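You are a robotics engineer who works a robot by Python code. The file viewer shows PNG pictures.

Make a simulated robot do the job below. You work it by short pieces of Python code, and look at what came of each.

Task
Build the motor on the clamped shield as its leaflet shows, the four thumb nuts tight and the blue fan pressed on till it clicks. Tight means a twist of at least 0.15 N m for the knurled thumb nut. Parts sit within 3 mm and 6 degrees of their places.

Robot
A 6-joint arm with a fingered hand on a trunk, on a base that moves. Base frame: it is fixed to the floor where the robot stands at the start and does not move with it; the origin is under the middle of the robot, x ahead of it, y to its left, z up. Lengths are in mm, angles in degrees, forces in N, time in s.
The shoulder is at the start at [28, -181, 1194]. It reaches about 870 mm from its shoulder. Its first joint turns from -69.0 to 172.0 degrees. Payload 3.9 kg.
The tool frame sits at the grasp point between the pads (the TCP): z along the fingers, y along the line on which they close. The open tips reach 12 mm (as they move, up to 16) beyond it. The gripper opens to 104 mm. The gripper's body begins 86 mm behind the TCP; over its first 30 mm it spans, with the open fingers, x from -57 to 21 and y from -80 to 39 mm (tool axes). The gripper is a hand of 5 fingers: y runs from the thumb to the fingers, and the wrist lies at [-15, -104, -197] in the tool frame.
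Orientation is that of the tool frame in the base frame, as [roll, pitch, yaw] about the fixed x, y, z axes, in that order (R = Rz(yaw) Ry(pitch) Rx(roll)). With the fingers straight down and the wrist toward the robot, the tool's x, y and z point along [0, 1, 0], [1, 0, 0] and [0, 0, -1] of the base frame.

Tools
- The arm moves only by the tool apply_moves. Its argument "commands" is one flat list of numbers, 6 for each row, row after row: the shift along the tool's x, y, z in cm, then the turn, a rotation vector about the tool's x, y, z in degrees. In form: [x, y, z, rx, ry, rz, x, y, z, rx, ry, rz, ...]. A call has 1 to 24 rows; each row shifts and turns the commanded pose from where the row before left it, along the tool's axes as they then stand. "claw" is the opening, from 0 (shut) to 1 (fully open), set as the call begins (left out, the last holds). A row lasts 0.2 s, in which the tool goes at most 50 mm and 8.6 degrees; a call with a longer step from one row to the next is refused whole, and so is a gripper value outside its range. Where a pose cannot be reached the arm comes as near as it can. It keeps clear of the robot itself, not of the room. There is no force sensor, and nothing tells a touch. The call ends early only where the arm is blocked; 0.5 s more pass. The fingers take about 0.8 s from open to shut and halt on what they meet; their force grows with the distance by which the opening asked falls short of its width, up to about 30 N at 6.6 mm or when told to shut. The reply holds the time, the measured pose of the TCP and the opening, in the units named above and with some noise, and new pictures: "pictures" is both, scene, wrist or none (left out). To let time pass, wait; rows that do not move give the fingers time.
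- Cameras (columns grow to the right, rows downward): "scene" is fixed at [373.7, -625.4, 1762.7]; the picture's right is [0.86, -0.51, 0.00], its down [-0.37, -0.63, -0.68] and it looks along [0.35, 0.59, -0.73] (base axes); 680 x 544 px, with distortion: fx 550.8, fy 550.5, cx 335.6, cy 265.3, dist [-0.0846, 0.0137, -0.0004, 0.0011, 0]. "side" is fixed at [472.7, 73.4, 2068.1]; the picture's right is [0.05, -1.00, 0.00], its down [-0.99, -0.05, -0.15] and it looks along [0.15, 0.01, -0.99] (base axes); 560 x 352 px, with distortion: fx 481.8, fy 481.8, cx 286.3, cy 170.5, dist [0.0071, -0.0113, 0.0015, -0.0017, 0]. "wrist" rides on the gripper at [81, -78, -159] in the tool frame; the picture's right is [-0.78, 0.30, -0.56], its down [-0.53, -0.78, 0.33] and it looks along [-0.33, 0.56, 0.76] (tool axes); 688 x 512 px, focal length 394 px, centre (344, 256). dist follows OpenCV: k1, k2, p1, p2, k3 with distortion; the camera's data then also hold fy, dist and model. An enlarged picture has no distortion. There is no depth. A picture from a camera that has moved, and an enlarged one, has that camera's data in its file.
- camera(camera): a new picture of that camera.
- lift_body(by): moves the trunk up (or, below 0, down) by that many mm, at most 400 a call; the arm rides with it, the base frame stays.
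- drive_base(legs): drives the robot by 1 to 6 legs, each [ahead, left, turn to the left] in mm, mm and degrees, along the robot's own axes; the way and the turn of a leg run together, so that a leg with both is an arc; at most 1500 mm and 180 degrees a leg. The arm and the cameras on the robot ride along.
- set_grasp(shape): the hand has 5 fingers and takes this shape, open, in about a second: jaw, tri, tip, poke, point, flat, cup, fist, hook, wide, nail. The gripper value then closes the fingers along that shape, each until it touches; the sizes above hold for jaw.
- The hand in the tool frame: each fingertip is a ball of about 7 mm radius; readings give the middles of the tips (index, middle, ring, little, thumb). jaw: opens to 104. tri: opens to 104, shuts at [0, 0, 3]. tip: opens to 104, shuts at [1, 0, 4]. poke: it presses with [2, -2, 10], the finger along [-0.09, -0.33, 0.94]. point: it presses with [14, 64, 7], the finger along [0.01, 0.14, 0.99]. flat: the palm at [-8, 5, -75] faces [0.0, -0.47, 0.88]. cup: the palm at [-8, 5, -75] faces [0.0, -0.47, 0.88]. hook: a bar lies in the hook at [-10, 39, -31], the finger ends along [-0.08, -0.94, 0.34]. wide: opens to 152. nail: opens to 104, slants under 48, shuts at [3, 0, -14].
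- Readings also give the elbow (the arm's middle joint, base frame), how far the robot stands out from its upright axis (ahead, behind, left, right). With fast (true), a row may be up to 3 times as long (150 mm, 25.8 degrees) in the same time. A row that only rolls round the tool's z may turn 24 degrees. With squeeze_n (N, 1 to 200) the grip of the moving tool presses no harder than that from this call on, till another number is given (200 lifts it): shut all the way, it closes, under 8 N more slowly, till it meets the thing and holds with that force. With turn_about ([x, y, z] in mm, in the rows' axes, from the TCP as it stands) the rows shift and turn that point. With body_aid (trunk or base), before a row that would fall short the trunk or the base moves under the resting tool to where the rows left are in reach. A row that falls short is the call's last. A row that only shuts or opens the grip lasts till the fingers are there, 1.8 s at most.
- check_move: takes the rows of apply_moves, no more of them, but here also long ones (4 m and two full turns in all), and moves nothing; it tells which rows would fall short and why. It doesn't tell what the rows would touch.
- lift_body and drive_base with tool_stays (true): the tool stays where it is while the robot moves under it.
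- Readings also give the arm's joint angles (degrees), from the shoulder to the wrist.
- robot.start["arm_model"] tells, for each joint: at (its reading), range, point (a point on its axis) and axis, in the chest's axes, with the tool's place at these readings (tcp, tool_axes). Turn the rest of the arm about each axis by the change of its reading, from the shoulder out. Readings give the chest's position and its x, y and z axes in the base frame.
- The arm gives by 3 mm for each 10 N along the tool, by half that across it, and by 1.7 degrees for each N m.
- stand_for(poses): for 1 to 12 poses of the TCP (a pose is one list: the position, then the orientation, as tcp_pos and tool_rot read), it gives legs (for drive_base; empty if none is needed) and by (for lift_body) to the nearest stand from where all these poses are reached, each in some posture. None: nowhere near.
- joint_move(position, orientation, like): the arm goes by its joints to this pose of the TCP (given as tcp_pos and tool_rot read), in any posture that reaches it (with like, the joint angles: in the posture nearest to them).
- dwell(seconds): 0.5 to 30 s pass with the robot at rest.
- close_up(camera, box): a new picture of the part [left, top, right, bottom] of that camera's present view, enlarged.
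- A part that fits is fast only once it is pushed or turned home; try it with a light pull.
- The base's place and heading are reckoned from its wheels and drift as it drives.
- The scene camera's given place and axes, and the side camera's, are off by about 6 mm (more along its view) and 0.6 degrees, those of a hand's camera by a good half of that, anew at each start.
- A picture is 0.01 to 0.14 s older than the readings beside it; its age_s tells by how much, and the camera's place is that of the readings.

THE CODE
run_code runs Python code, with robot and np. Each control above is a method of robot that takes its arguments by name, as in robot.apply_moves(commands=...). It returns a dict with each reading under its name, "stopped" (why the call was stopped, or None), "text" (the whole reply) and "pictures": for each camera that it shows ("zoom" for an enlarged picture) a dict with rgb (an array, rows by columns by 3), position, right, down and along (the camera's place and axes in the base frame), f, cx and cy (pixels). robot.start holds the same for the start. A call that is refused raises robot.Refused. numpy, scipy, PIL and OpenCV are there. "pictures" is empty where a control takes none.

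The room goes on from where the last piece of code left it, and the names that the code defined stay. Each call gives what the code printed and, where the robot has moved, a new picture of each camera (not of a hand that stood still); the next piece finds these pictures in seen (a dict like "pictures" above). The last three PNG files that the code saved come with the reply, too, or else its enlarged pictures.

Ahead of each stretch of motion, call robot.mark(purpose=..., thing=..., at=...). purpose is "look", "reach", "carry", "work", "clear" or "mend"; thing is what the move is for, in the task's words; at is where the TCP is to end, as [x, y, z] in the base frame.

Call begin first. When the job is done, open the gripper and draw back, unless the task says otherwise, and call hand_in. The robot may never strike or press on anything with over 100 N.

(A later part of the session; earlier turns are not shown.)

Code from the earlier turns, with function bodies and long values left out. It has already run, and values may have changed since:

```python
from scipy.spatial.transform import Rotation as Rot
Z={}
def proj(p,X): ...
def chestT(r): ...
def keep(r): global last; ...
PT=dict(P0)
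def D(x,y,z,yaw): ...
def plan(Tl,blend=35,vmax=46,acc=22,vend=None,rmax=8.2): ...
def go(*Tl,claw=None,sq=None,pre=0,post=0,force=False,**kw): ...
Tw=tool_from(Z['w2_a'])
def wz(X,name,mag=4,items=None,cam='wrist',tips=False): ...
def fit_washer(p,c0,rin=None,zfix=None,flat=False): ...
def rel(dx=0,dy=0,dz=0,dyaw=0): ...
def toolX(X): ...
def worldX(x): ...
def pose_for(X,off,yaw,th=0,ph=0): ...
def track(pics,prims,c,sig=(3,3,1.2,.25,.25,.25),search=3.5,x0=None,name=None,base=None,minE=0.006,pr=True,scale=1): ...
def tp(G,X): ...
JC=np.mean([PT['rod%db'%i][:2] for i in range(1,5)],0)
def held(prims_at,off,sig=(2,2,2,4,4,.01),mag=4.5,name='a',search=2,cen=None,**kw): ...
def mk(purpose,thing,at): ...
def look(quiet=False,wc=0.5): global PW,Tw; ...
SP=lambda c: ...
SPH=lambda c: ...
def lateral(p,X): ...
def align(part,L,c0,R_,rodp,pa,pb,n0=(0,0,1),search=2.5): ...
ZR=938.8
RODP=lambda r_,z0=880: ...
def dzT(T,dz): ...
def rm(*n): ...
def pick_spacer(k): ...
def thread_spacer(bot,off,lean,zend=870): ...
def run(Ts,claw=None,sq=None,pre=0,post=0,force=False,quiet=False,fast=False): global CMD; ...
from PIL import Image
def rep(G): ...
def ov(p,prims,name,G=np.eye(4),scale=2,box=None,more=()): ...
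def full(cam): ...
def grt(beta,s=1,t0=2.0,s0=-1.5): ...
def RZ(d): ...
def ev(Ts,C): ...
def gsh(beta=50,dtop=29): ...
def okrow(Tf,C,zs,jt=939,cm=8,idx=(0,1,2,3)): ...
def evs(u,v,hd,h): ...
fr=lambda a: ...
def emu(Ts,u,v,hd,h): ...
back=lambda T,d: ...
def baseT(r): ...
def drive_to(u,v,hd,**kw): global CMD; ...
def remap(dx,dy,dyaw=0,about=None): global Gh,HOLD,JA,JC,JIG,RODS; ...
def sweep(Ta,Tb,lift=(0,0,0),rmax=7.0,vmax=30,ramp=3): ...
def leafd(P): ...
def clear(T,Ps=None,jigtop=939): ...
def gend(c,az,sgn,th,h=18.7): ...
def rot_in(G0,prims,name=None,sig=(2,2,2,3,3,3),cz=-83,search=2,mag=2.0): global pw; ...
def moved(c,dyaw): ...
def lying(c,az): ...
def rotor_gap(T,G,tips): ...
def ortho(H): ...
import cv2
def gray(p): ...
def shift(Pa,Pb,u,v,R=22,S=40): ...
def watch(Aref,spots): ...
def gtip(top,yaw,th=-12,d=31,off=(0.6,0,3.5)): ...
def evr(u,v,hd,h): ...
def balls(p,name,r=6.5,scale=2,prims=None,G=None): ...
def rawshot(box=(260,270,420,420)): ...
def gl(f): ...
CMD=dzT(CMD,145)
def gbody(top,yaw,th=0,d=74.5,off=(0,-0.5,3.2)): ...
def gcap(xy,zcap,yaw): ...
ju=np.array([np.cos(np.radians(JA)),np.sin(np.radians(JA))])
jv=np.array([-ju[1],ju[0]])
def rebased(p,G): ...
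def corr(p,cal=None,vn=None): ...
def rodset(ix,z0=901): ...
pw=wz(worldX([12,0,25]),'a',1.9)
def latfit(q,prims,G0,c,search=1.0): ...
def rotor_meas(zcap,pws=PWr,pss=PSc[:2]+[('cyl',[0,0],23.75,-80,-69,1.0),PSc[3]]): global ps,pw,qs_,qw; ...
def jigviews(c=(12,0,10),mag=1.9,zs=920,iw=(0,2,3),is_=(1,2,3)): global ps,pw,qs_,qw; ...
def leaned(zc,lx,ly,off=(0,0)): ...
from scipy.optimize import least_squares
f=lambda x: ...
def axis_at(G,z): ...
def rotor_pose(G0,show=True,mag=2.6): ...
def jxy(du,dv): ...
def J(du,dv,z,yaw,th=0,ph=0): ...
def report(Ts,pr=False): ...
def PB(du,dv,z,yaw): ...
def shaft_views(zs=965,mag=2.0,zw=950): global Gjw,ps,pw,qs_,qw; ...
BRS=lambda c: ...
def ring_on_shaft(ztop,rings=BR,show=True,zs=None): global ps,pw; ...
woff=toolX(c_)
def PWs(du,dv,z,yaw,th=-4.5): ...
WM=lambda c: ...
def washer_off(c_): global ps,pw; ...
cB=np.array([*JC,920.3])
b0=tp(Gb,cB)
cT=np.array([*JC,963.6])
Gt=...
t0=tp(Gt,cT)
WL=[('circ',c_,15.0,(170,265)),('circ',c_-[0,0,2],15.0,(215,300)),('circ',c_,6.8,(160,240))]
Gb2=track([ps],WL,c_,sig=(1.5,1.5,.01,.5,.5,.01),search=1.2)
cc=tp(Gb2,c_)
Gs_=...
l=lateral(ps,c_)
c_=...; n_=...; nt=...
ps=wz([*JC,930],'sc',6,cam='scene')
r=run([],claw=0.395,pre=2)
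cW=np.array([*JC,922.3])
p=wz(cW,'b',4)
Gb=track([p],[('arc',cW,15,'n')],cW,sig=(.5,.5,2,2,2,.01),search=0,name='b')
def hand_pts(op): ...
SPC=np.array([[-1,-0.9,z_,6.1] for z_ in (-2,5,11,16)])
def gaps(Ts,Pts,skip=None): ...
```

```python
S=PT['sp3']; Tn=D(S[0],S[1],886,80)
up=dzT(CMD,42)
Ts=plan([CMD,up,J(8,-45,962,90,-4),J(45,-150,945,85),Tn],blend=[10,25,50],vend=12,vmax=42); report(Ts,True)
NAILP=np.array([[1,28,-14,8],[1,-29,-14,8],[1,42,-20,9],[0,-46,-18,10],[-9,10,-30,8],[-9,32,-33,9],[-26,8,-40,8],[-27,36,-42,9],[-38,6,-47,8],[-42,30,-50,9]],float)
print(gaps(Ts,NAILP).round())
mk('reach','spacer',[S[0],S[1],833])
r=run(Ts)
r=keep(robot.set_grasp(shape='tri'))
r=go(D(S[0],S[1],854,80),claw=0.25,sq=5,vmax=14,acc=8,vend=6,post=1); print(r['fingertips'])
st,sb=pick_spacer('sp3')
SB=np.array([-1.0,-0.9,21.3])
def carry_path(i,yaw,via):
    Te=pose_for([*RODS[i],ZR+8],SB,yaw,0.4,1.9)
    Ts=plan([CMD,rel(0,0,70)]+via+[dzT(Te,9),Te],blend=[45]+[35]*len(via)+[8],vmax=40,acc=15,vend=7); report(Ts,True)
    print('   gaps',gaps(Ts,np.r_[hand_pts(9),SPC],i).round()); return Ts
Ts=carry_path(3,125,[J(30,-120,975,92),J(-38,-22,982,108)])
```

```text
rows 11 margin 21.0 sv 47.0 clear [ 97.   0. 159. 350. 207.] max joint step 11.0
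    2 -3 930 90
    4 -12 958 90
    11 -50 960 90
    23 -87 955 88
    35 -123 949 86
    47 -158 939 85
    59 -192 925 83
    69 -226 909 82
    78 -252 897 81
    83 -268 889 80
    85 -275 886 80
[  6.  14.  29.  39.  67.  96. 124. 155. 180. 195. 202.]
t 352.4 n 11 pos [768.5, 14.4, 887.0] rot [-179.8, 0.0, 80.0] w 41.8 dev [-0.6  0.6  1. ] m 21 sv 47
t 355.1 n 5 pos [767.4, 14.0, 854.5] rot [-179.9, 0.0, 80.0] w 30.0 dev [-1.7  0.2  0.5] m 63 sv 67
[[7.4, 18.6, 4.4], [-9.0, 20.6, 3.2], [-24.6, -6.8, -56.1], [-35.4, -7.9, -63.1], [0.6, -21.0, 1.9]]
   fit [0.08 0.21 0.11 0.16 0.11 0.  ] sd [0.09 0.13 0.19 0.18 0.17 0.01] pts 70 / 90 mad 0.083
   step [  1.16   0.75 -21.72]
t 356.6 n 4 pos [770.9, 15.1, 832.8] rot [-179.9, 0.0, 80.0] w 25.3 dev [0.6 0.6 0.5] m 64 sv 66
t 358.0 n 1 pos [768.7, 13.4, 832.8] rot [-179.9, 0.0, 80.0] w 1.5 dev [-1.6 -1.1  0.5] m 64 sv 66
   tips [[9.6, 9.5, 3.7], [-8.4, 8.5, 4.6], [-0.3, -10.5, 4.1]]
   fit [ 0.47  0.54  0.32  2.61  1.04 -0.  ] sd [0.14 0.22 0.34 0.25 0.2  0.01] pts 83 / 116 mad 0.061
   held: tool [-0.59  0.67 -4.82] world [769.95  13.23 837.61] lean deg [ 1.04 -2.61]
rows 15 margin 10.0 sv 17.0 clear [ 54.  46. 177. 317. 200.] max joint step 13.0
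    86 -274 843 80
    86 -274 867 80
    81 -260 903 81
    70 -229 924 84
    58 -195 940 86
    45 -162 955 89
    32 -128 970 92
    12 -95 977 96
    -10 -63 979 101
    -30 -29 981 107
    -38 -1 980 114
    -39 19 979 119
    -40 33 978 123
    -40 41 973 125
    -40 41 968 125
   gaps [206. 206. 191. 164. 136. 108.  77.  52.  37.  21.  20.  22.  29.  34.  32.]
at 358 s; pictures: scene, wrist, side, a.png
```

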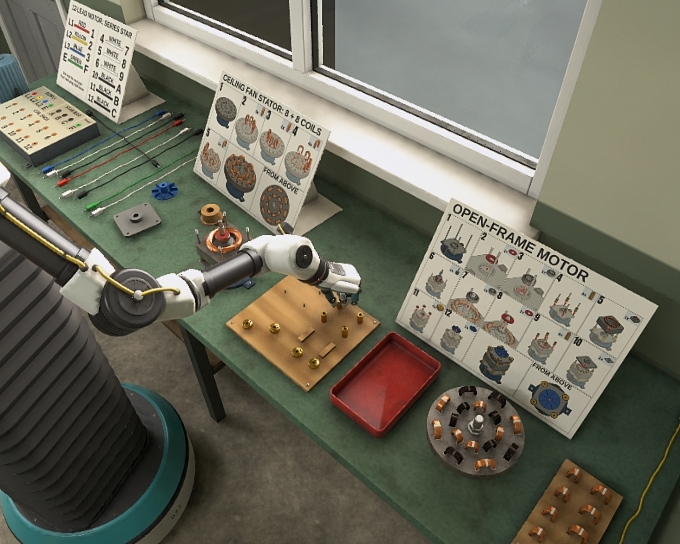

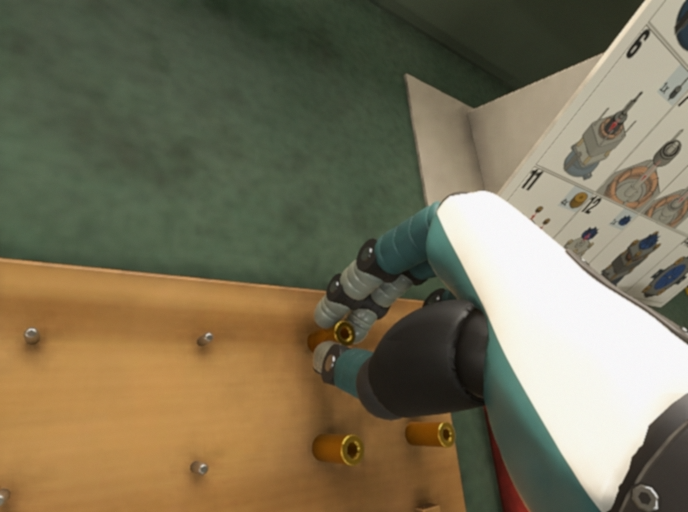

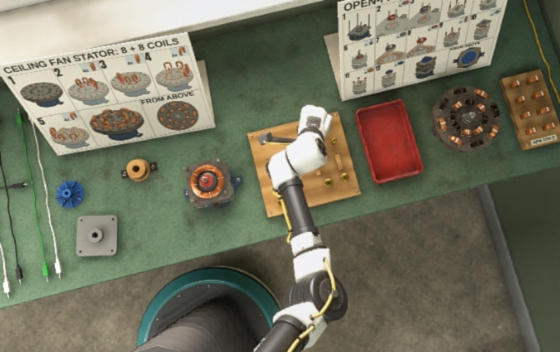

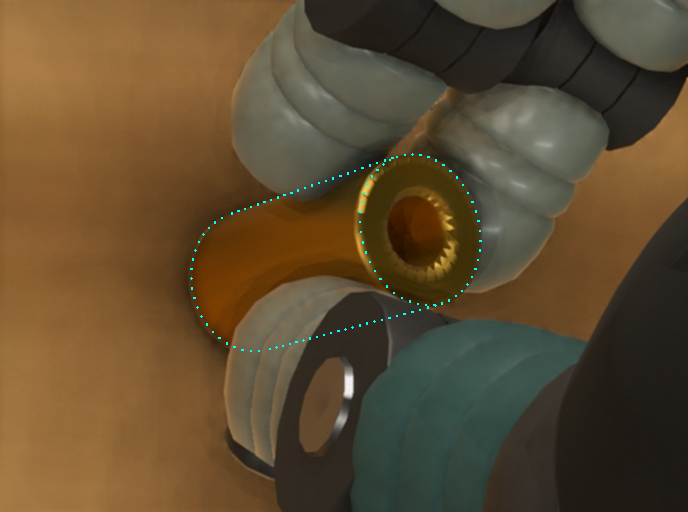

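```python
Ts=carry_path(3,125,[J(30,-120,975,82),J(-38,-22,982,93)])
RZ0=905
def carry_go(Ts,st,i):
    R_=RODS[i]; mk('carry','spacer',[*R_,926]); r=run(Ts); look()
    c,n=held(SPH,[-1.75,0.5,st[2]],sig=(2,2,.4,4,4,.01),mag=6,cen=[0,0,12]); wz([*R_,ZR+12],'b',6,cam='scene')
    off,lean,hz=align(SPH,26,c,[*R_,ZR],RODP(R_,RZ0),Z['a'],Z['b'],n); rm('a','b'); return c-26*n,off,lean
bot,off,lean=carry_go(Ts,st,3)
```

```text
rows 17 margin 10.0 sv 36.0 clear [ 53.  46. 195. 317. 200.] max joint step 10.0
    86 -274 842 80
    86 -274 867 80
    82 -261 901 80
    71 -232 922 81
    59 -199 938 81
    47 -166 953 81
    34 -133 968 82
    17 -101 976 84
    -5 -70 979 88
    -26 -38 981 92
    -36 -12 981 100
    -39 6 980 107
    -39 19 979 114
    -40 29 978 119
    -40 36 977 122
    -40 41 973 125
    -40 41 968 125
   gaps [206. 206. 192. 165. 137. 108.  83.  57.  43.  22.  19.  20.  21.  26.  31.  34.  32.]
t 362.5 n 17 pos [558.8, 280.9, 968.6] rot [178.3, 0.2, 124.7] w 2.1 dev [-0.5 -0.3  0.5] m 10 sv 36
   read-cmd [-0.5  0.5  0.3] rot [ 0.04  0.31 -0.26]
   fit [-0.67  1.46  0.07 -0.9   0.63 -0.  ] sd [0.26 0.07 0.35 0.18 0.26 0.01] pts 70 / 116 mad 0.076
   held: tool [-0.17  0.78 -4.89] world [559.64 281.67 973.15] lean deg [0.63 0.9 ]
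   end off axis [-1.47  1.03] lean deg [2.6  0.46] height over tip [8.5 8.6]
at 362 s; pictures: scene, wrist, side, ab.png
```

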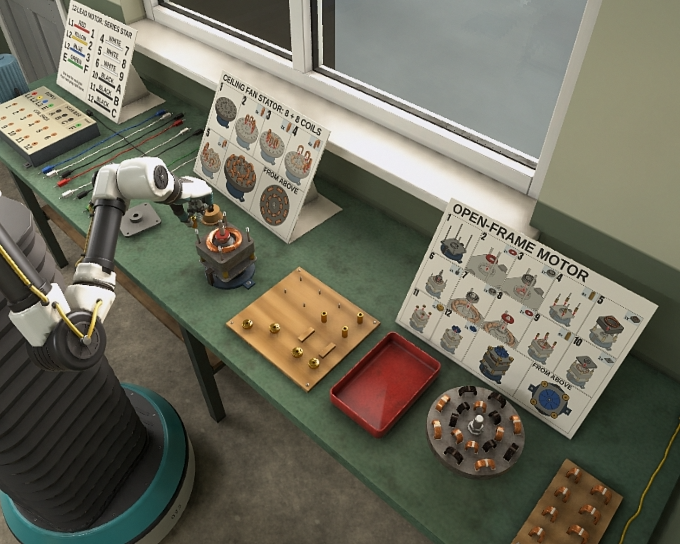

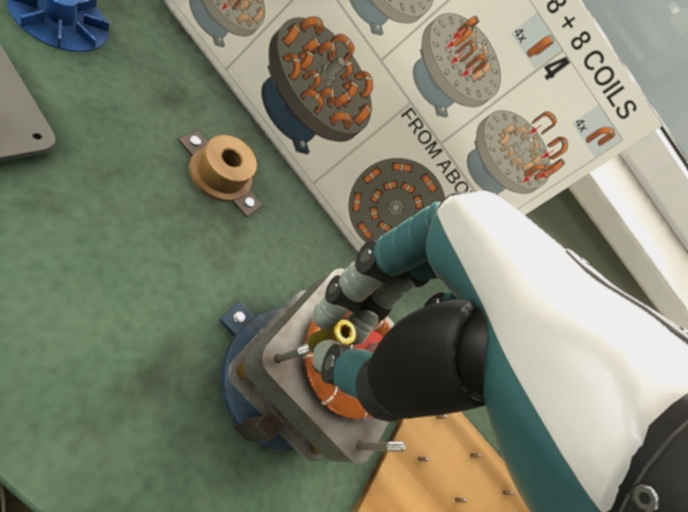

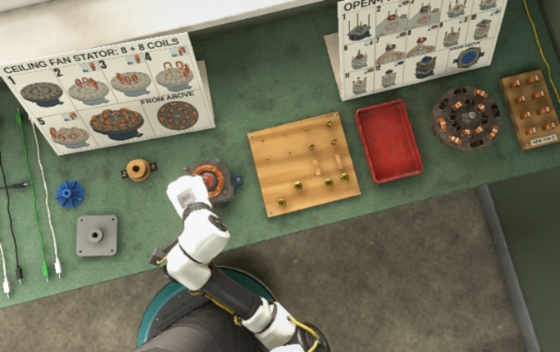

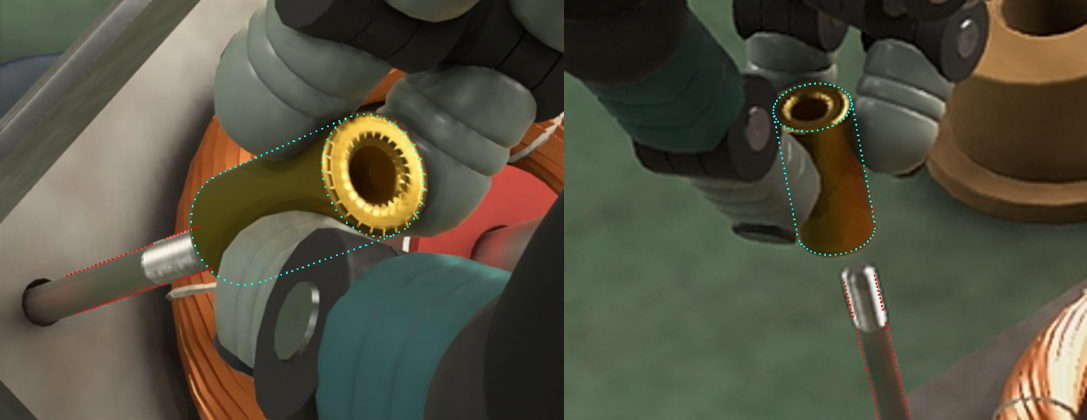

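```python
c=thread_spacer(bot,off,lean,zend=932); print(last['fingertips'])
ps=wz([*RODS[3],925],'sc',6,cam='scene')
def leave_path(Tn,via,zc_=966):
    Ts=plan([CMD,dzT(CMD,zc_-CMD[2,3])]+via+[dzT(Tn,45),Tn],blend=[12]+[35]*len(via)+[30],vend=10,vmax=44); report(Ts)
    print('   gaps',gaps(Ts,hand_pts(20)).round()); return Ts
S=PT['sp4']; Ts=leave_path(D(S[0],S[1],854,80),[J(-42,-20,970,95),J(30,-130,955,82)])
```

```text
t 364.1 n 6 pos [559.3, 279.4, 932.6] rot [176.0, 1.4, 125.2] w 2.1 dev [-0.5 -0.6  0.6] m 11 sv 49
   read-cmd [-1.6 -0.8  0.4] rot [-0.04  0.32  0.14]
   fit [-1.22  1.21  0.43 -0.24 -1.3   0.  ] sd [0.48 0.1  0.59 0.23 0.33 0.01] pts 72 / 116 mad 0.079
   held: tool [-0.13  0.73 -5.09] world [559.28 279.8  937.34] lean deg [-1.3   0.24]
[[9.2, 7.8, 3.3], [-9.4, 9.1, 4.0], [-25.5, -5.3, -60.8], [-36.1, -5.9, -67.3], [0.6, -11.1, 2.9]]
rows 16 margin 11.0 sv 41.0 clear [ 65.  27. 175. 308. 186.] max joint step 10.0
   gaps [ 11.  21.   8.   7.  12.  18.  45.  78. 109. 143. 178. 216. 248. 260. 261. 261.]
at 364 s; pictures: scene, wrist, side, e.png, sc.png
```

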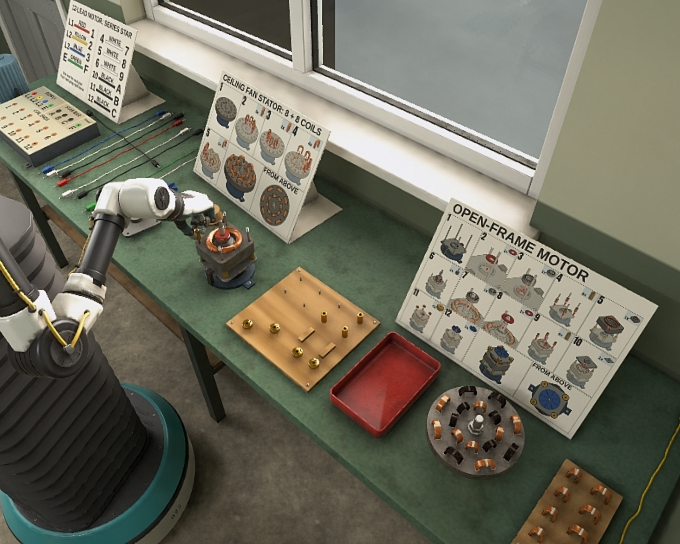

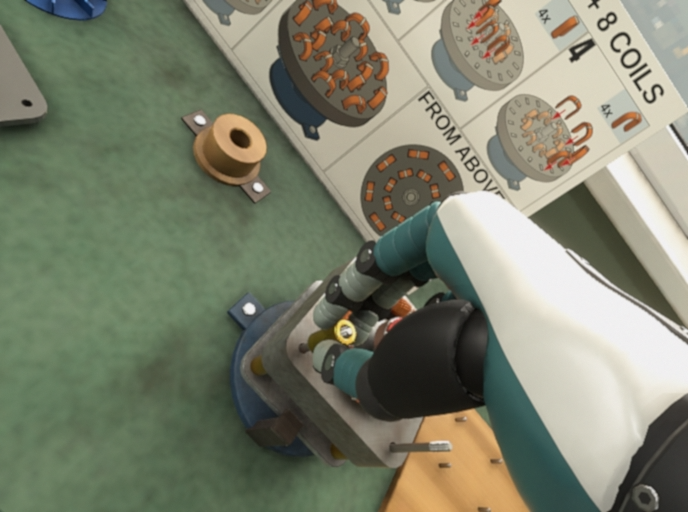

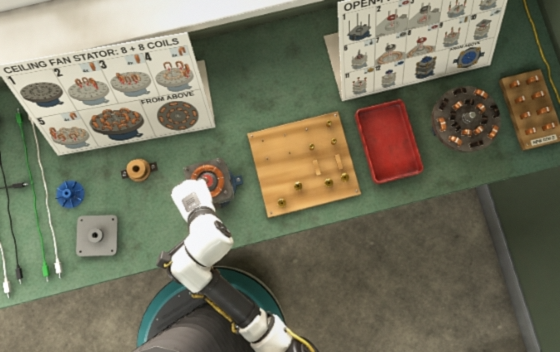

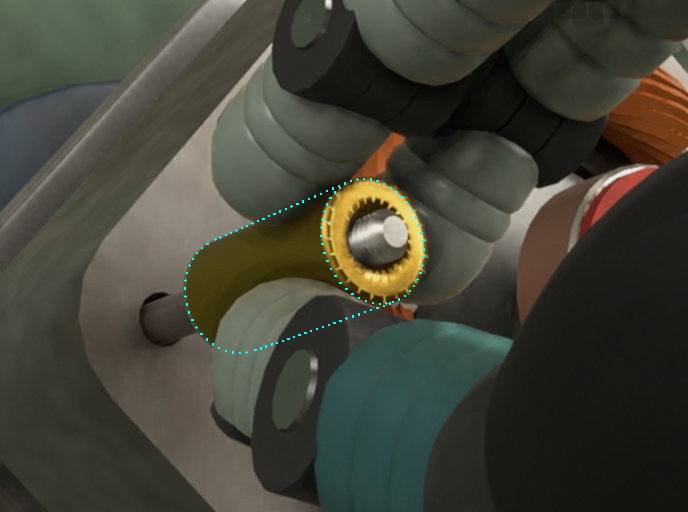

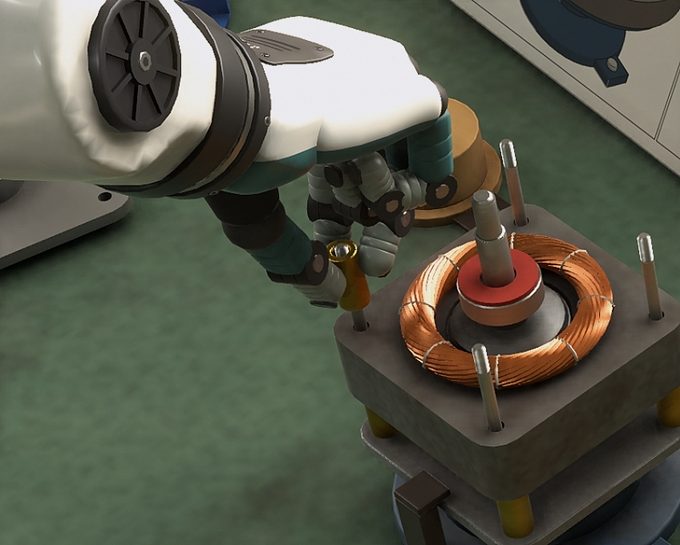

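```python
Ts=leave_path(D(S[0],S[1],854,80),[J(-42,-20,980,95),J(30,-130,958,82)],zc_=976)
def leave_go(Ts,thing,nxt,claw,at):
    mk('clear',thing,Ts[1][:3,3]); run([],claw=claw,pre=1)
    mk('reach',nxt,at); return run(Ts)
r=leave_go(Ts,'spacer','spacer',0.25,[S[0],S[1],833])
st,sb=pick_spacer('sp4')
Ts=carry_path(0,95,[J(55,-110,975,86)])
```

```text
rows 16 margin 10.0 sv 38.0 clear [ 65.  27. 180. 308. 186.] max joint step 11.0
   gaps [ 11.  25.  14.  14.  13.  24.  45.  75. 106. 141. 177. 215. 247. 260. 261. 261.]
t 365.6 n 1 pos [559.5, 279.4, 933.0] rot [175.9, 1.4, 125.2] w 25.5 dev [-0.3 -0.6  1. ] m 16 sv 61
t 369.9 n 16 pos [786.0, -43.3, 854.3] rot [-179.6, 0.1, 80.3] w 25.2 dev [-0.1  0.7  0.3] m 10 sv 38
   fit [-0.03 -0.28  0.12  0.15  0.14  0.  ] sd [0.09 0.13 0.19 0.18 0.17 0.01] pts 71 / 90 mad 0.113
   step [  0.65  -0.11 -21.47]
t 371.0 n 4 pos [786.1, -45.3, 832.9] rot [-179.6, 0.1, 80.3] w 25.2 dev [-0.6 -1.2  0.4] m 52 sv 49
t 372.5 n 1 pos [785.9, -45.3, 833.0] rot [-179.6, 0.1, 80.3] w 3.4 dev [-0.8 -1.2  0.5] m 52 sv 49
   tips [[8.4, 9.0, 5.1], [-8.4, 9.0, 3.6], [-0.1, -10.8, 3.0]]
   fit [0.57 1.05 0.22 0.44 1.8  0.  ] sd [0.15 0.22 0.34 0.25 0.22 0.01] pts 73 / 116 mad 0.06
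   held: tool [-0.07  0.68 -4.72] world [787.2  -44.53 837.53] lean deg [ 1.8  -0.44]
rows 16 margin 27.0 sv 44.0 clear [ 53.  40. 143. 320. 195.] max joint step 10.0
    86 -335 842 80
    86 -335 866 80
    84 -321 899 80
    79 -289 917 81
    75 -254 929 82
    70 -219 940 83
    65 -184 951 84
    60 -149 962 85
    56 -114 972 86
    52 -77 975 88
    48 -40 976 90
    45 -10 976 92
    43 14 977 93
    41 31 977 94
    40 41 973 95
    40 41 968 95
   gaps [267. 266. 252. 222. 189. 158. 126.  95.  67.  36.  16.  22.  25.  35.  39.  38.]
at 373 s; pictures: scene, wrist, side, a.png
```

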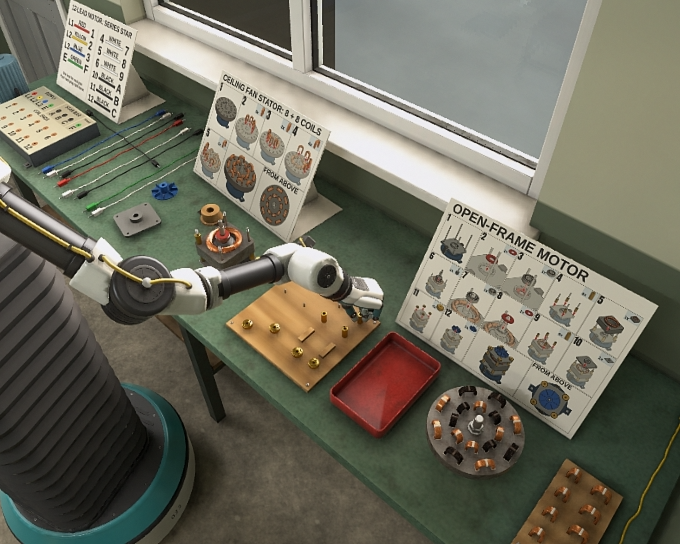

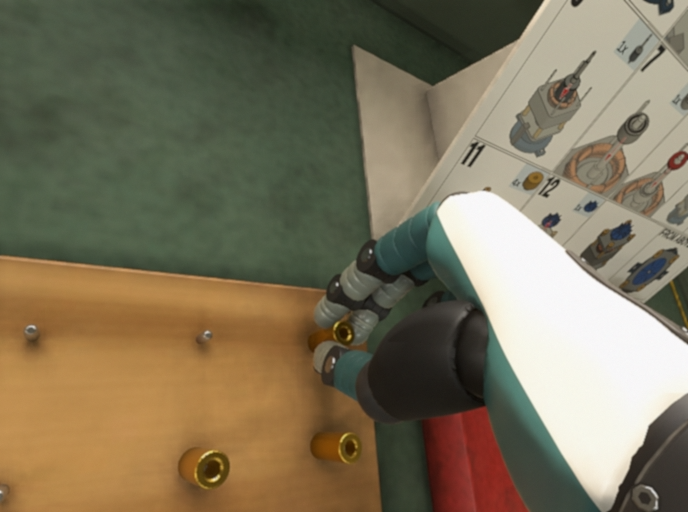

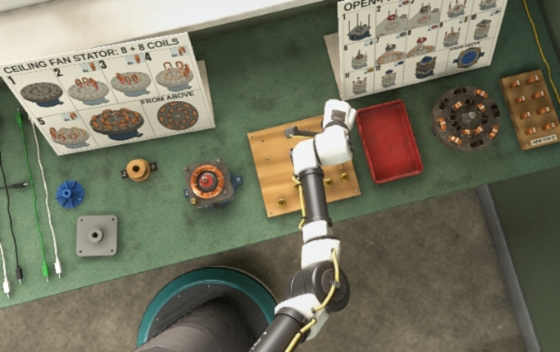

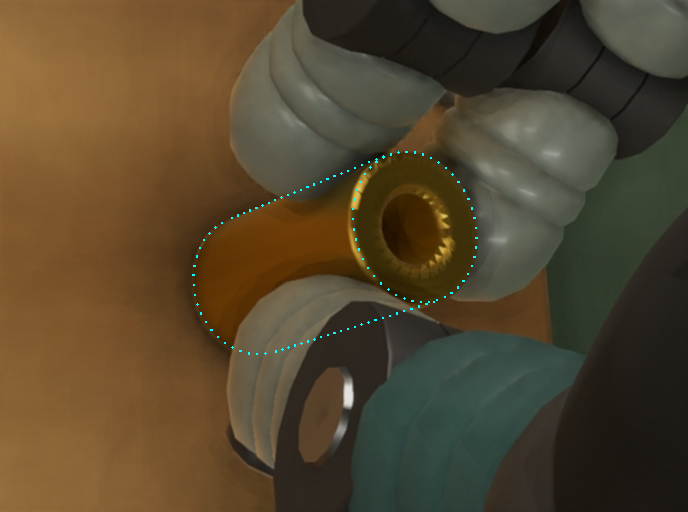

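```python
bot,off,lean=carry_go(Ts,st,0)
```

```text
t 376.2 n 16 pos [635.1, 305.1, 969.5] rot [178.2, 0.7, 95.0] w 3.6 dev [-1.5  1.1  1.4] m 27 sv 44
   read-cmd [-0.9  0.6  1.5] rot [-0.3   0.13 -0.01]
   fit [-0.35  2.23  0.23 -0.43 -1.    0.  ] sd [0.2  0.18 0.36 0.19 0.22 0.01] pts 70 / 116 mad 0.067
   held: tool [ 0.5   0.35 -4.98] world [636.28 304.9  973.85] lean deg [-1.    0.43]
   end off axis [0.53 1.4 ] lean deg [ 0.31 -0.57] height over tip [ 8.3 10.5]
at 376 s; pictures: scene, wrist, side, ab.png
```

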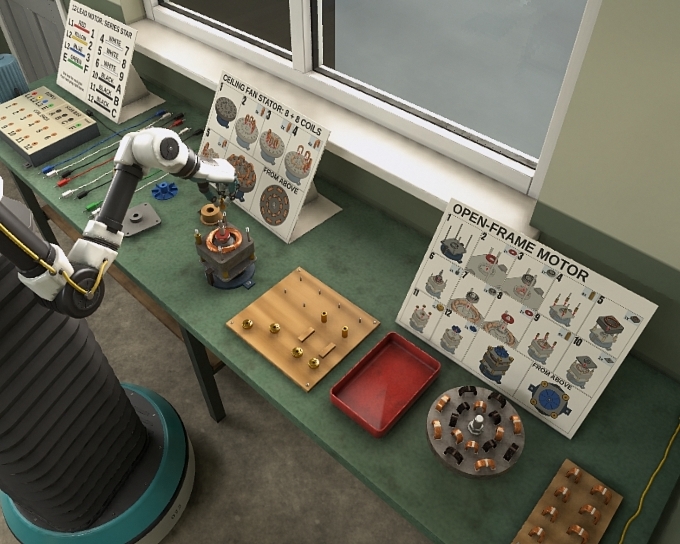

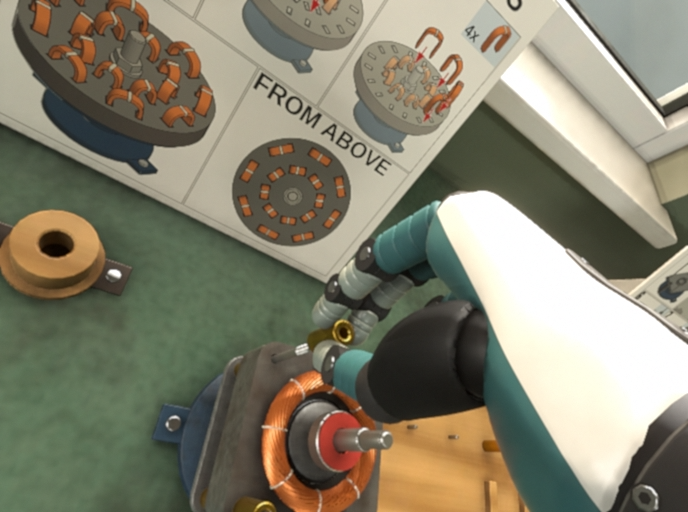

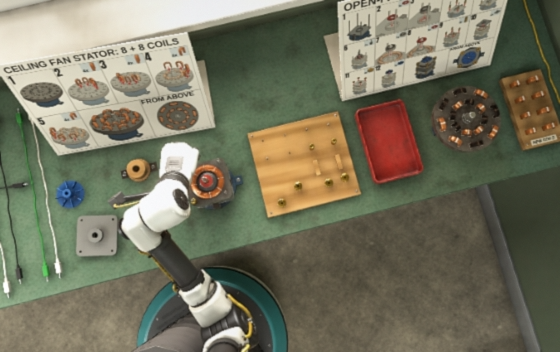

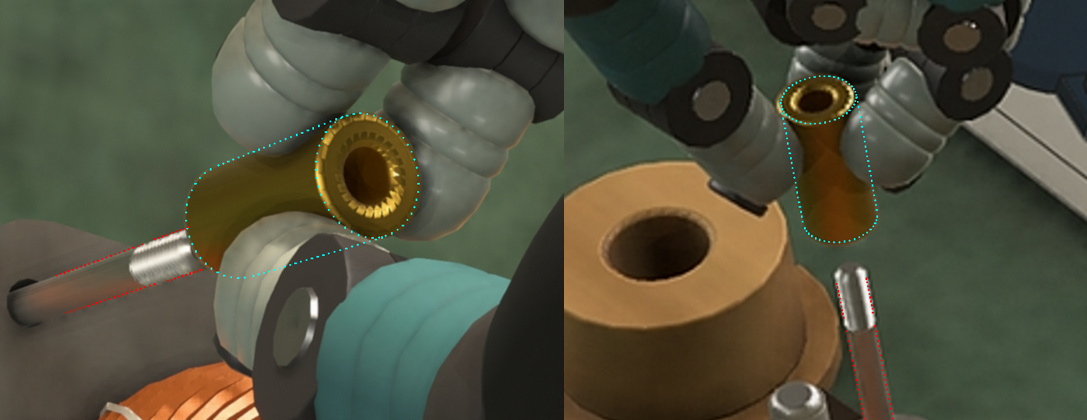

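```python
c=thread_spacer(bot,off,lean,zend=924)
S=PT['sp7']; Ts=leave_path(D(S[0],S[1],854,68),[J(52,-20,968,88),J(50,-130,950,76)],zc_=962)
```

```text
t 377.8 n 7 pos [636.0, 302.7, 926.6] rot [178.0, 1.0, 94.9] w 3.6 dev [ 0.1 -0.1  2.6] m 30 sv 83
   read-cmd [-0.8 -0.7  2.6] rot [ 0.02  0.16 -0.12]
   fit [-0.87  2.33  0.51 -1.02 -1.02  0.  ] sd [0.38 0.33 0.67 0.28 0.29 0.01] pts 62 / 116 mad 0.087
   held: tool [ 0.59  0.35 -5.18] world [635.65 303.14 930.49] lean deg [-1.02  1.02]
rows 12 margin 28.0 sv 50.0 clear [ 65.  10. 137. 307. 172.] max joint step 9.0
   gaps [ 12.  21.  12.  16.  48.  82. 118. 153. 184. 196. 196. 197.]
at 378 s; pictures: scene, wrist, side, e.png
```

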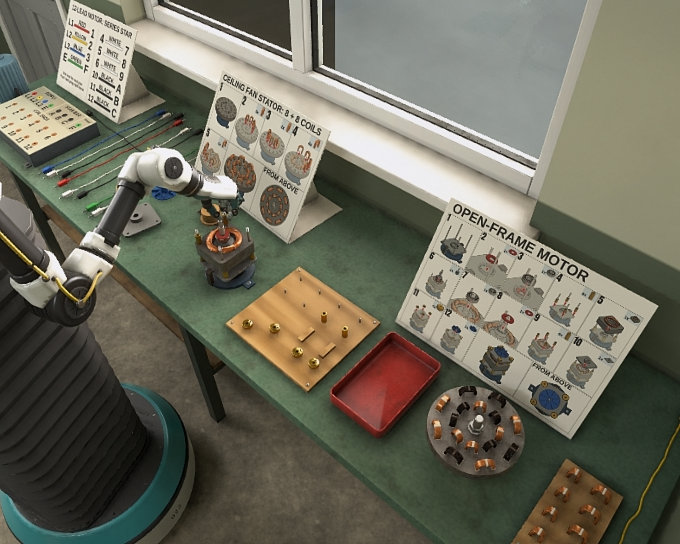

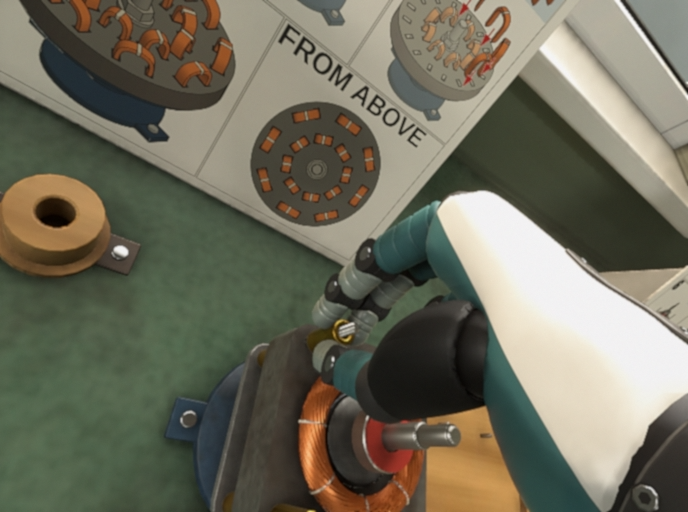

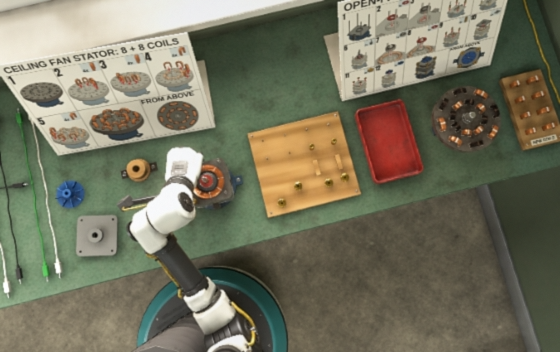

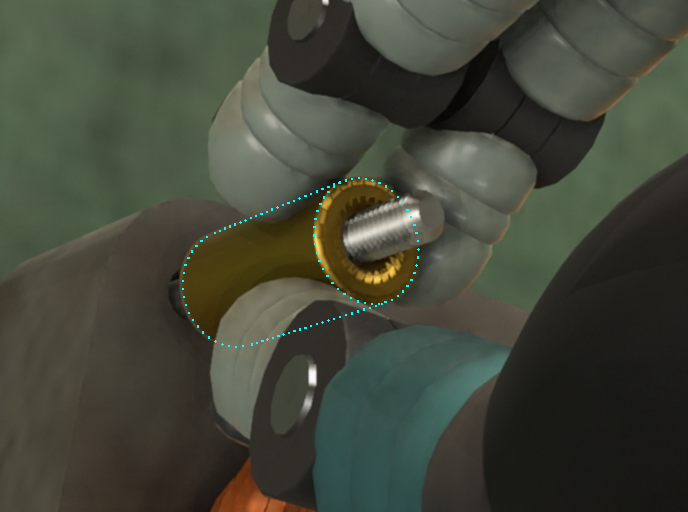

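```python
r=leave_go(Ts,'spacer','spacer',0.25,[S[0],S[1],833])
st,sb=pick_spacer('sp7')
Ts=carry_path(1,100,[J(42,-130,965,82)])
if gaps(Ts,np.r_[hand_pts(9),SPC],1).min()>10 and abs(st[2]+4.8)<1.5: bot,off,lean=carry_go(Ts,st,1)
```

```text
t 379.9 n 1 pos [634.6, 301.8, 925.9] rot [178.0, 0.9, 94.9] w 25.5 dev [-1.3 -1.   1.9] m 31 sv 91
t 382.9 n 12 pos [720.8, -0.4, 856.0] rot [-179.7, 0.2, 68.0] w 25.5 dev [-0.4 -0.1  2. ] m 28 sv 50
   fit [ 0.22  0.2   0.07  0.21  0.02 -0.  ] sd [0.07 0.14 0.19 0.18 0.16 0.01] pts 69 / 90 mad 0.091
   step [  1.27   0.99 -22.06]
t 384.0 n 4 pos [721.7, 1.1, 831.7] rot [-179.7, 0.1, 67.9] w 25.5 dev [-0.7  0.4 -0.2] m 53 sv 73
t 385.6 n 1 pos [722.0, 1.4, 832.2] rot [-179.7, 0.1, 67.9] w 0.0 dev [-0.4  0.7  0.3] m 56 sv 77
   tips [[9.3, 2.3, 3.9], [-8.7, 8.8, 4.6], [0.1, -12.6, 2.5]]
   fit [-2.14 -0.91 -0.08  0.8   1.67  0.  ] sd [0.1  0.26 0.37 0.42 0.37 0.01] pts 37 / 116 mad 0.111
   held: tool [-2.85 -1.34 -4.42] world [719.72  -1.27 836.92] lean deg [ 1.67 -0.8 ]
rows 12 margin 26.0 sv 40.0 clear [ 53.  40. 149. 393. 245.] max joint step 8.0
    37 -274 842 68
    37 -274 866 68
    37 -260 901 69
    38 -228 922 72
    40 -193 937 76
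    41 -158 953 79
    42 -122 964 84
    41 -92 970 90
    41 -67 973 94
    41 -49 976 98
    40 -39 973 100
    40 -39 968 100
   gaps [206. 206. 193. 166. 139. 114.  91.  75.  55.  41.  32.  30.]
t 388.5 n 12 pos [659.5, 226.4, 969.4] rot [178.2, 0.6, 100.0] w 0.0 dev [ 0.3 -0.9  1.3] m 26 sv 40
   read-cmd [-0.4 -0.5  1.6] rot [-0.13  0.06  0.01]
   fit [-1.33 -1.06  0.03 -2.5  -0.59 -0.  ] sd [0.24 0.2  0.37 0.45 0.41 0.01] pts 39 / 116 mad 0.106
   held: tool [-2.56 -1.   -4.49] world [658.31 224.35 973.38] lean deg [-0.59  2.5 ]
   end off axis [-1.38 -6.25] lean deg [-0.15  2.95] height over tip [ 5.4 14. ]
at 389 s; pictures: scene, wrist, side, ab.png
```

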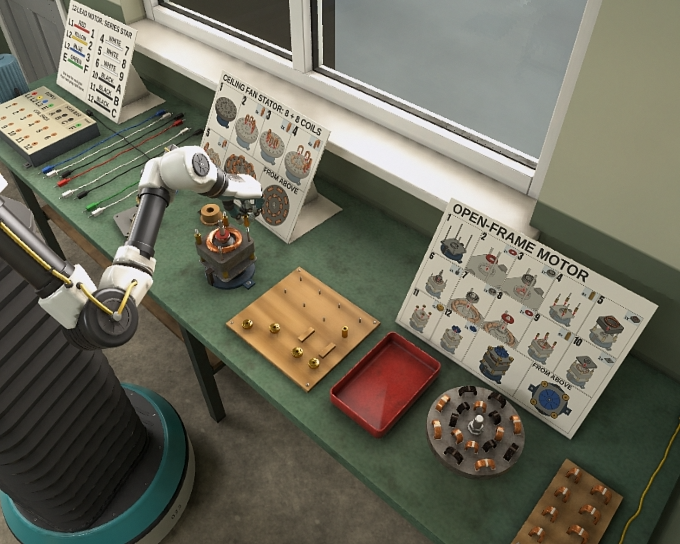

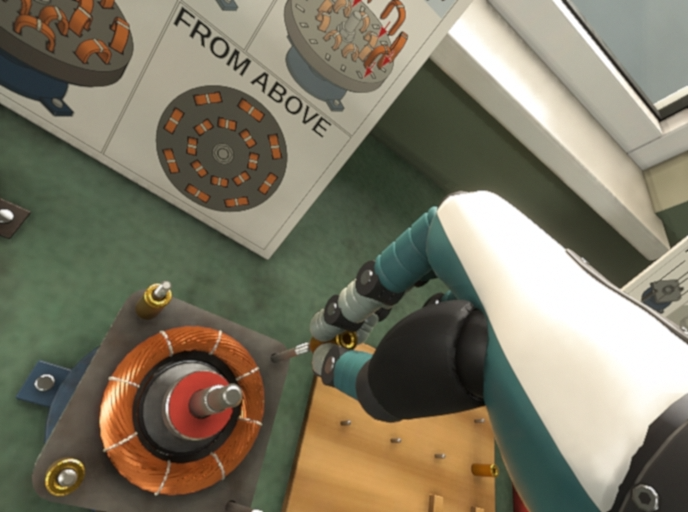

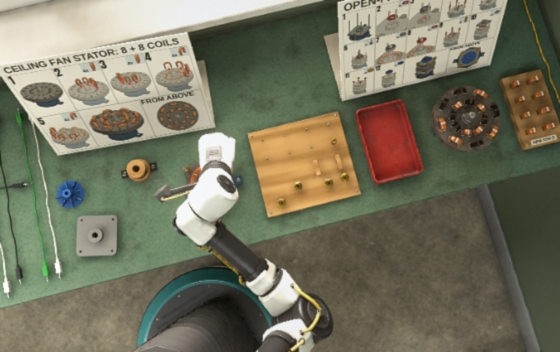

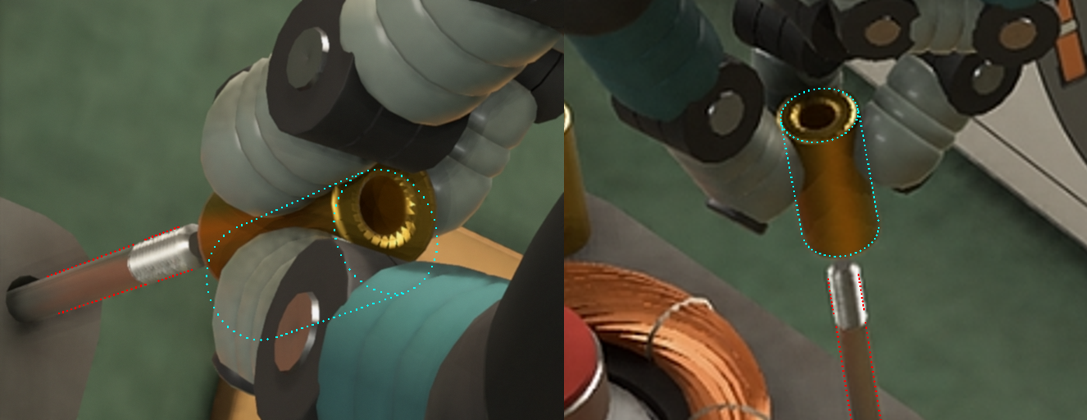

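```python
R_=RODS[1]; pa_,pb_=Z['a'],Z['b']
Ga_=track([pa_],RODP(R_,903),[*R_,ZR],sig=(2,2,.5,.15,.15,.01),search=2.5); Gb_=track([pb_],RODP(R_,903),[*R_,ZR],sig=(2,2,.5,.15,.15,.01),search=2.5)
qa,qb=rebased(pa_,Ga_),rebased(pb_,Gb_)
Image.fromarray(pa_['rgb']).resize((1376,1024),Image.BICUBIC).save('a.png')
Image.fromarray(pb_['rgb'][140:340,260:420]).resize((800,1000),Image.BICUBIC).save('b.png')
print(SPH(np.zeros(3)),SP(np.zeros(3)))
```

```text
fit [-0.32  0.65 -0.    0.05 -0.03 -0.  ] sd [0.96 0.7  0.5  0.13 0.14 0.01] pts 58 / 66 mad 0.047
   fit [-0.07  0.12 -0.   -0.01 -0.02  0.  ] sd [0.67 1.89 0.5  0.15 0.15 0.01] pts 19 / 66 mad 0.25
[('cyl', array([0., 0., 0.]), 6.1, np.float64(-25.0), np.float64(-1.0), 1.0), ('circ', array([ 0. ,  0. , -0.4]), 6.05), ('arc', array([  0. ,   0. , -25.6]), 6.05, 'n', 80)] [('cyl', array([0., 0., 0.]), 6.1, np.float64(-25.0), np.float64(-1.0), 1.0), ('arc', array([ 0. ,  0. , -0.4]), 6.05, 'f', 80), ('arc', array([  0. ,   0. , -25.6]), 6.05, 'n', 80)]
at 389 s; pictures: a.png, b.png
```

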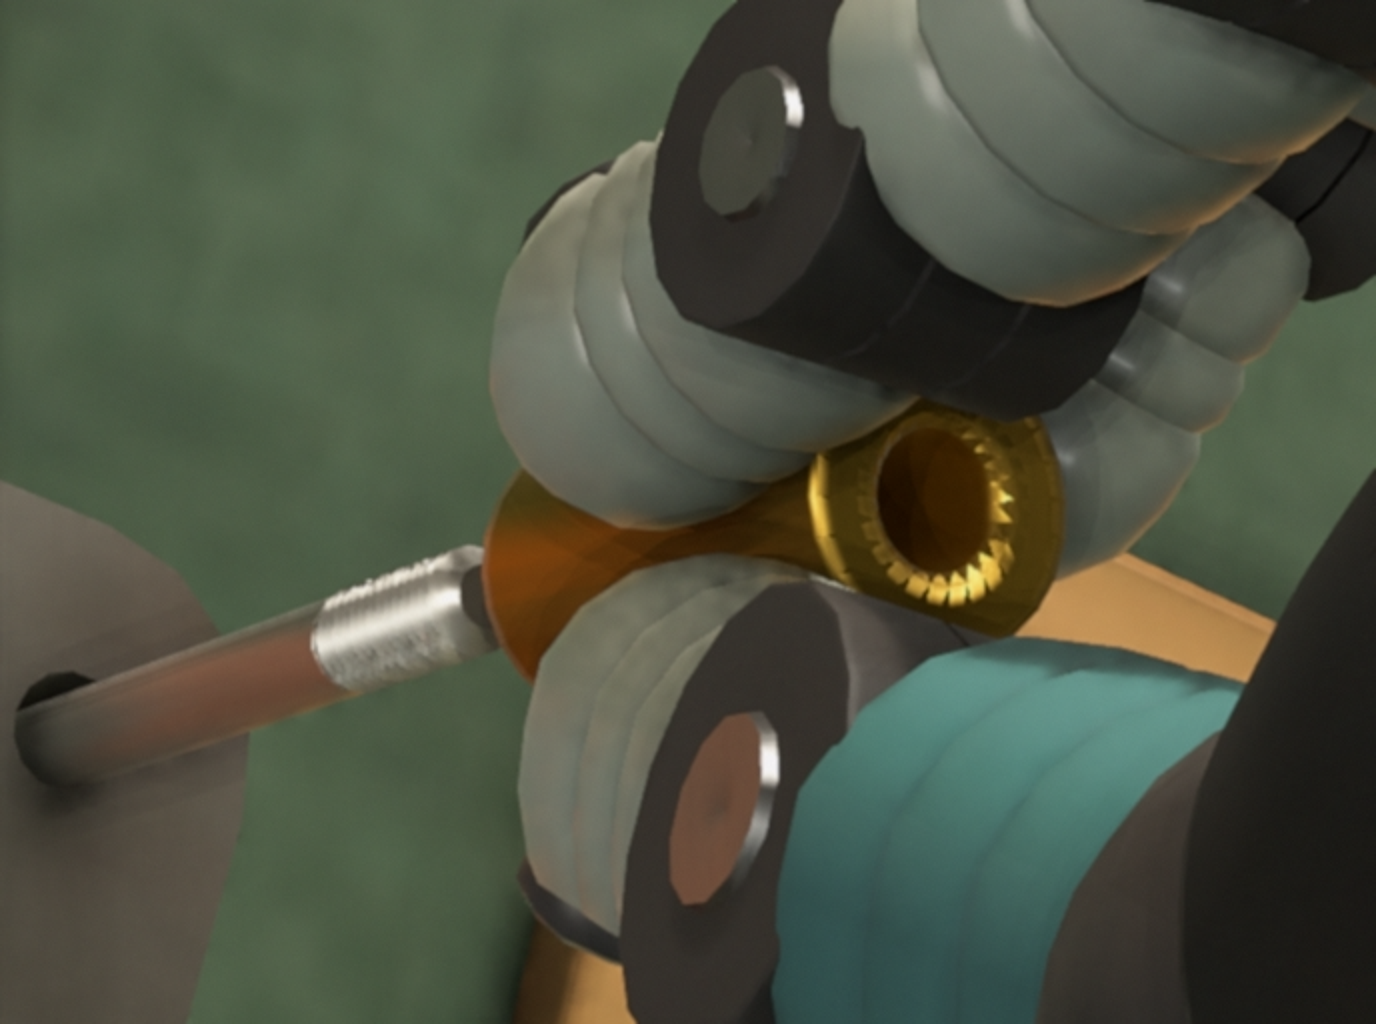

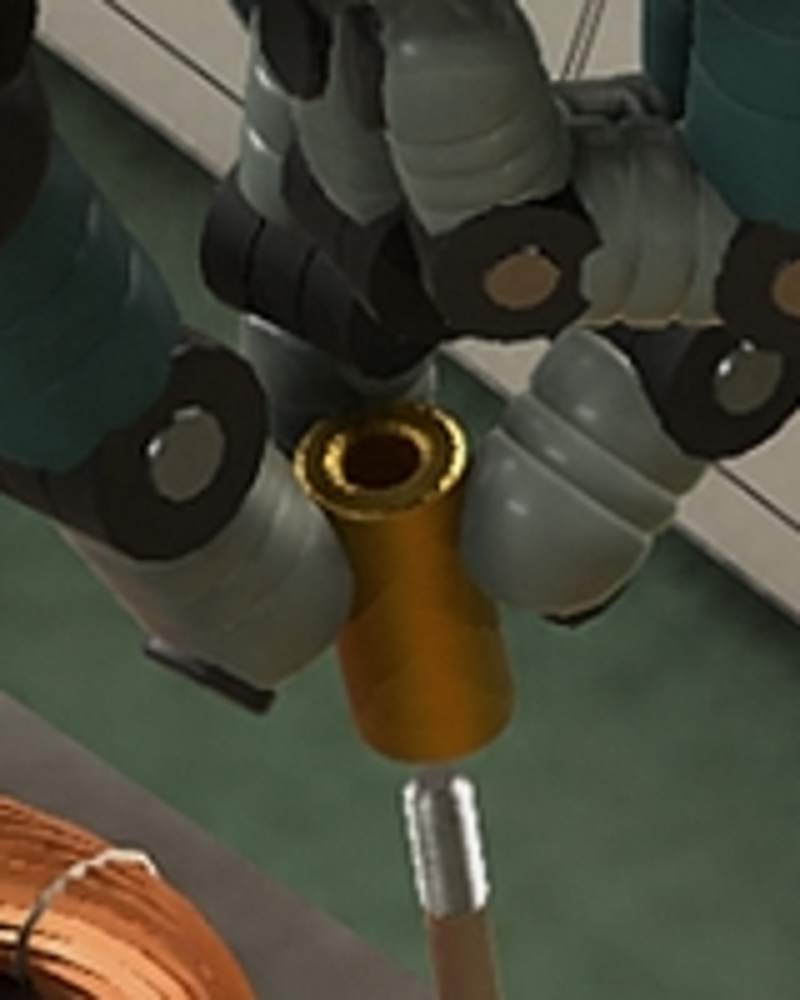

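```python
def ringfit(obs,x0,L=25.2):
    th=np.radians(np.arange(0,360,2))
    def G_(x): 
        a=np.array([np.radians(x[3]),np.radians(x[4]),1]); a/=np.linalg.norm(a); G=np.eye(4); G[:3,:3]=Rot.from_rotvec(np.cross([0,0,1],a)).as_matrix(); G[:3,3]=x[:3]; return G
    def f(x):
        G=G_(x); out=[]
        for q,r_,z_,uv in obs:
            q=corr(q); P=np.c_[r_*np.cos(th),r_*np.sin(th),0*th+z_]@G[:3,:3].T+G[:3,3]; E=proj(q,P); ppm=q['f']/((P[0]-q['position'])@q['along'])
            for a in np.array(uv,float): out.append(cv2.pointPolygonTest((E*50).astype(np.float32).reshape(-1,1,2),(float(a[0]*50),float(a[1]*50)),True)/50/ppm)
        return np.array(out)
    so=least_squares(f,x0,diff_step=None,x_scale=1,jac=lambda x:np.array([(f(x+0.05*e)-f(x-0.05*e))/0.1 for e in np.eye(5)]).T); print(so.x.round(2),'rms',np.sqrt(np.mean(so.fun**2)).round(3)); return G_(so.x)
w2=lambda L:np.array(L)/2; s5=lambda L:np.array(L)/5+[260,140]
obs_=[(qa,6.05,-25.6,w2([(520,470),(495,510),(484,565),(494,625),(515,660),(530,680)])),(qa,6.05,-0.4,w2([(815,460),(809,495),(817,545),(840,580),(1020,628),(1045,595),(1062,540),(1063,490),(1050,440)])),
 (qb,6.05,-25.6,s5([(345,690),(365,740),(410,763),(460,758),(500,733),(515,690)])),(qb,6.05,-0.4,s5([(294,470),(468,450),(380,520),(385,402)]))]
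Gs_=ringfit(obs_,[*R_,973.5,0,0]); botm=tp(Gs_,[0,0,-26]); off=botm[:2]-R_; lean=Gs_[:2,2]; print('end off',off,'z',botm[2],'lean',np.degrees(lean))
ov(qa,SPH(np.zeros(3)),'a',Gs_); ov(qb,SPH(np.zeros(3)),'b',Gs_,scale=5,box=(260,140,420,340))
```

```text
[658.12 223.97 974.08  -2.9   -2.22] rms 0.213
end off [ 0.25 -1.15] z 948.1352370688539 lean [-2.89 -2.21]
at 389 s; pictures: a.png, b.png
```

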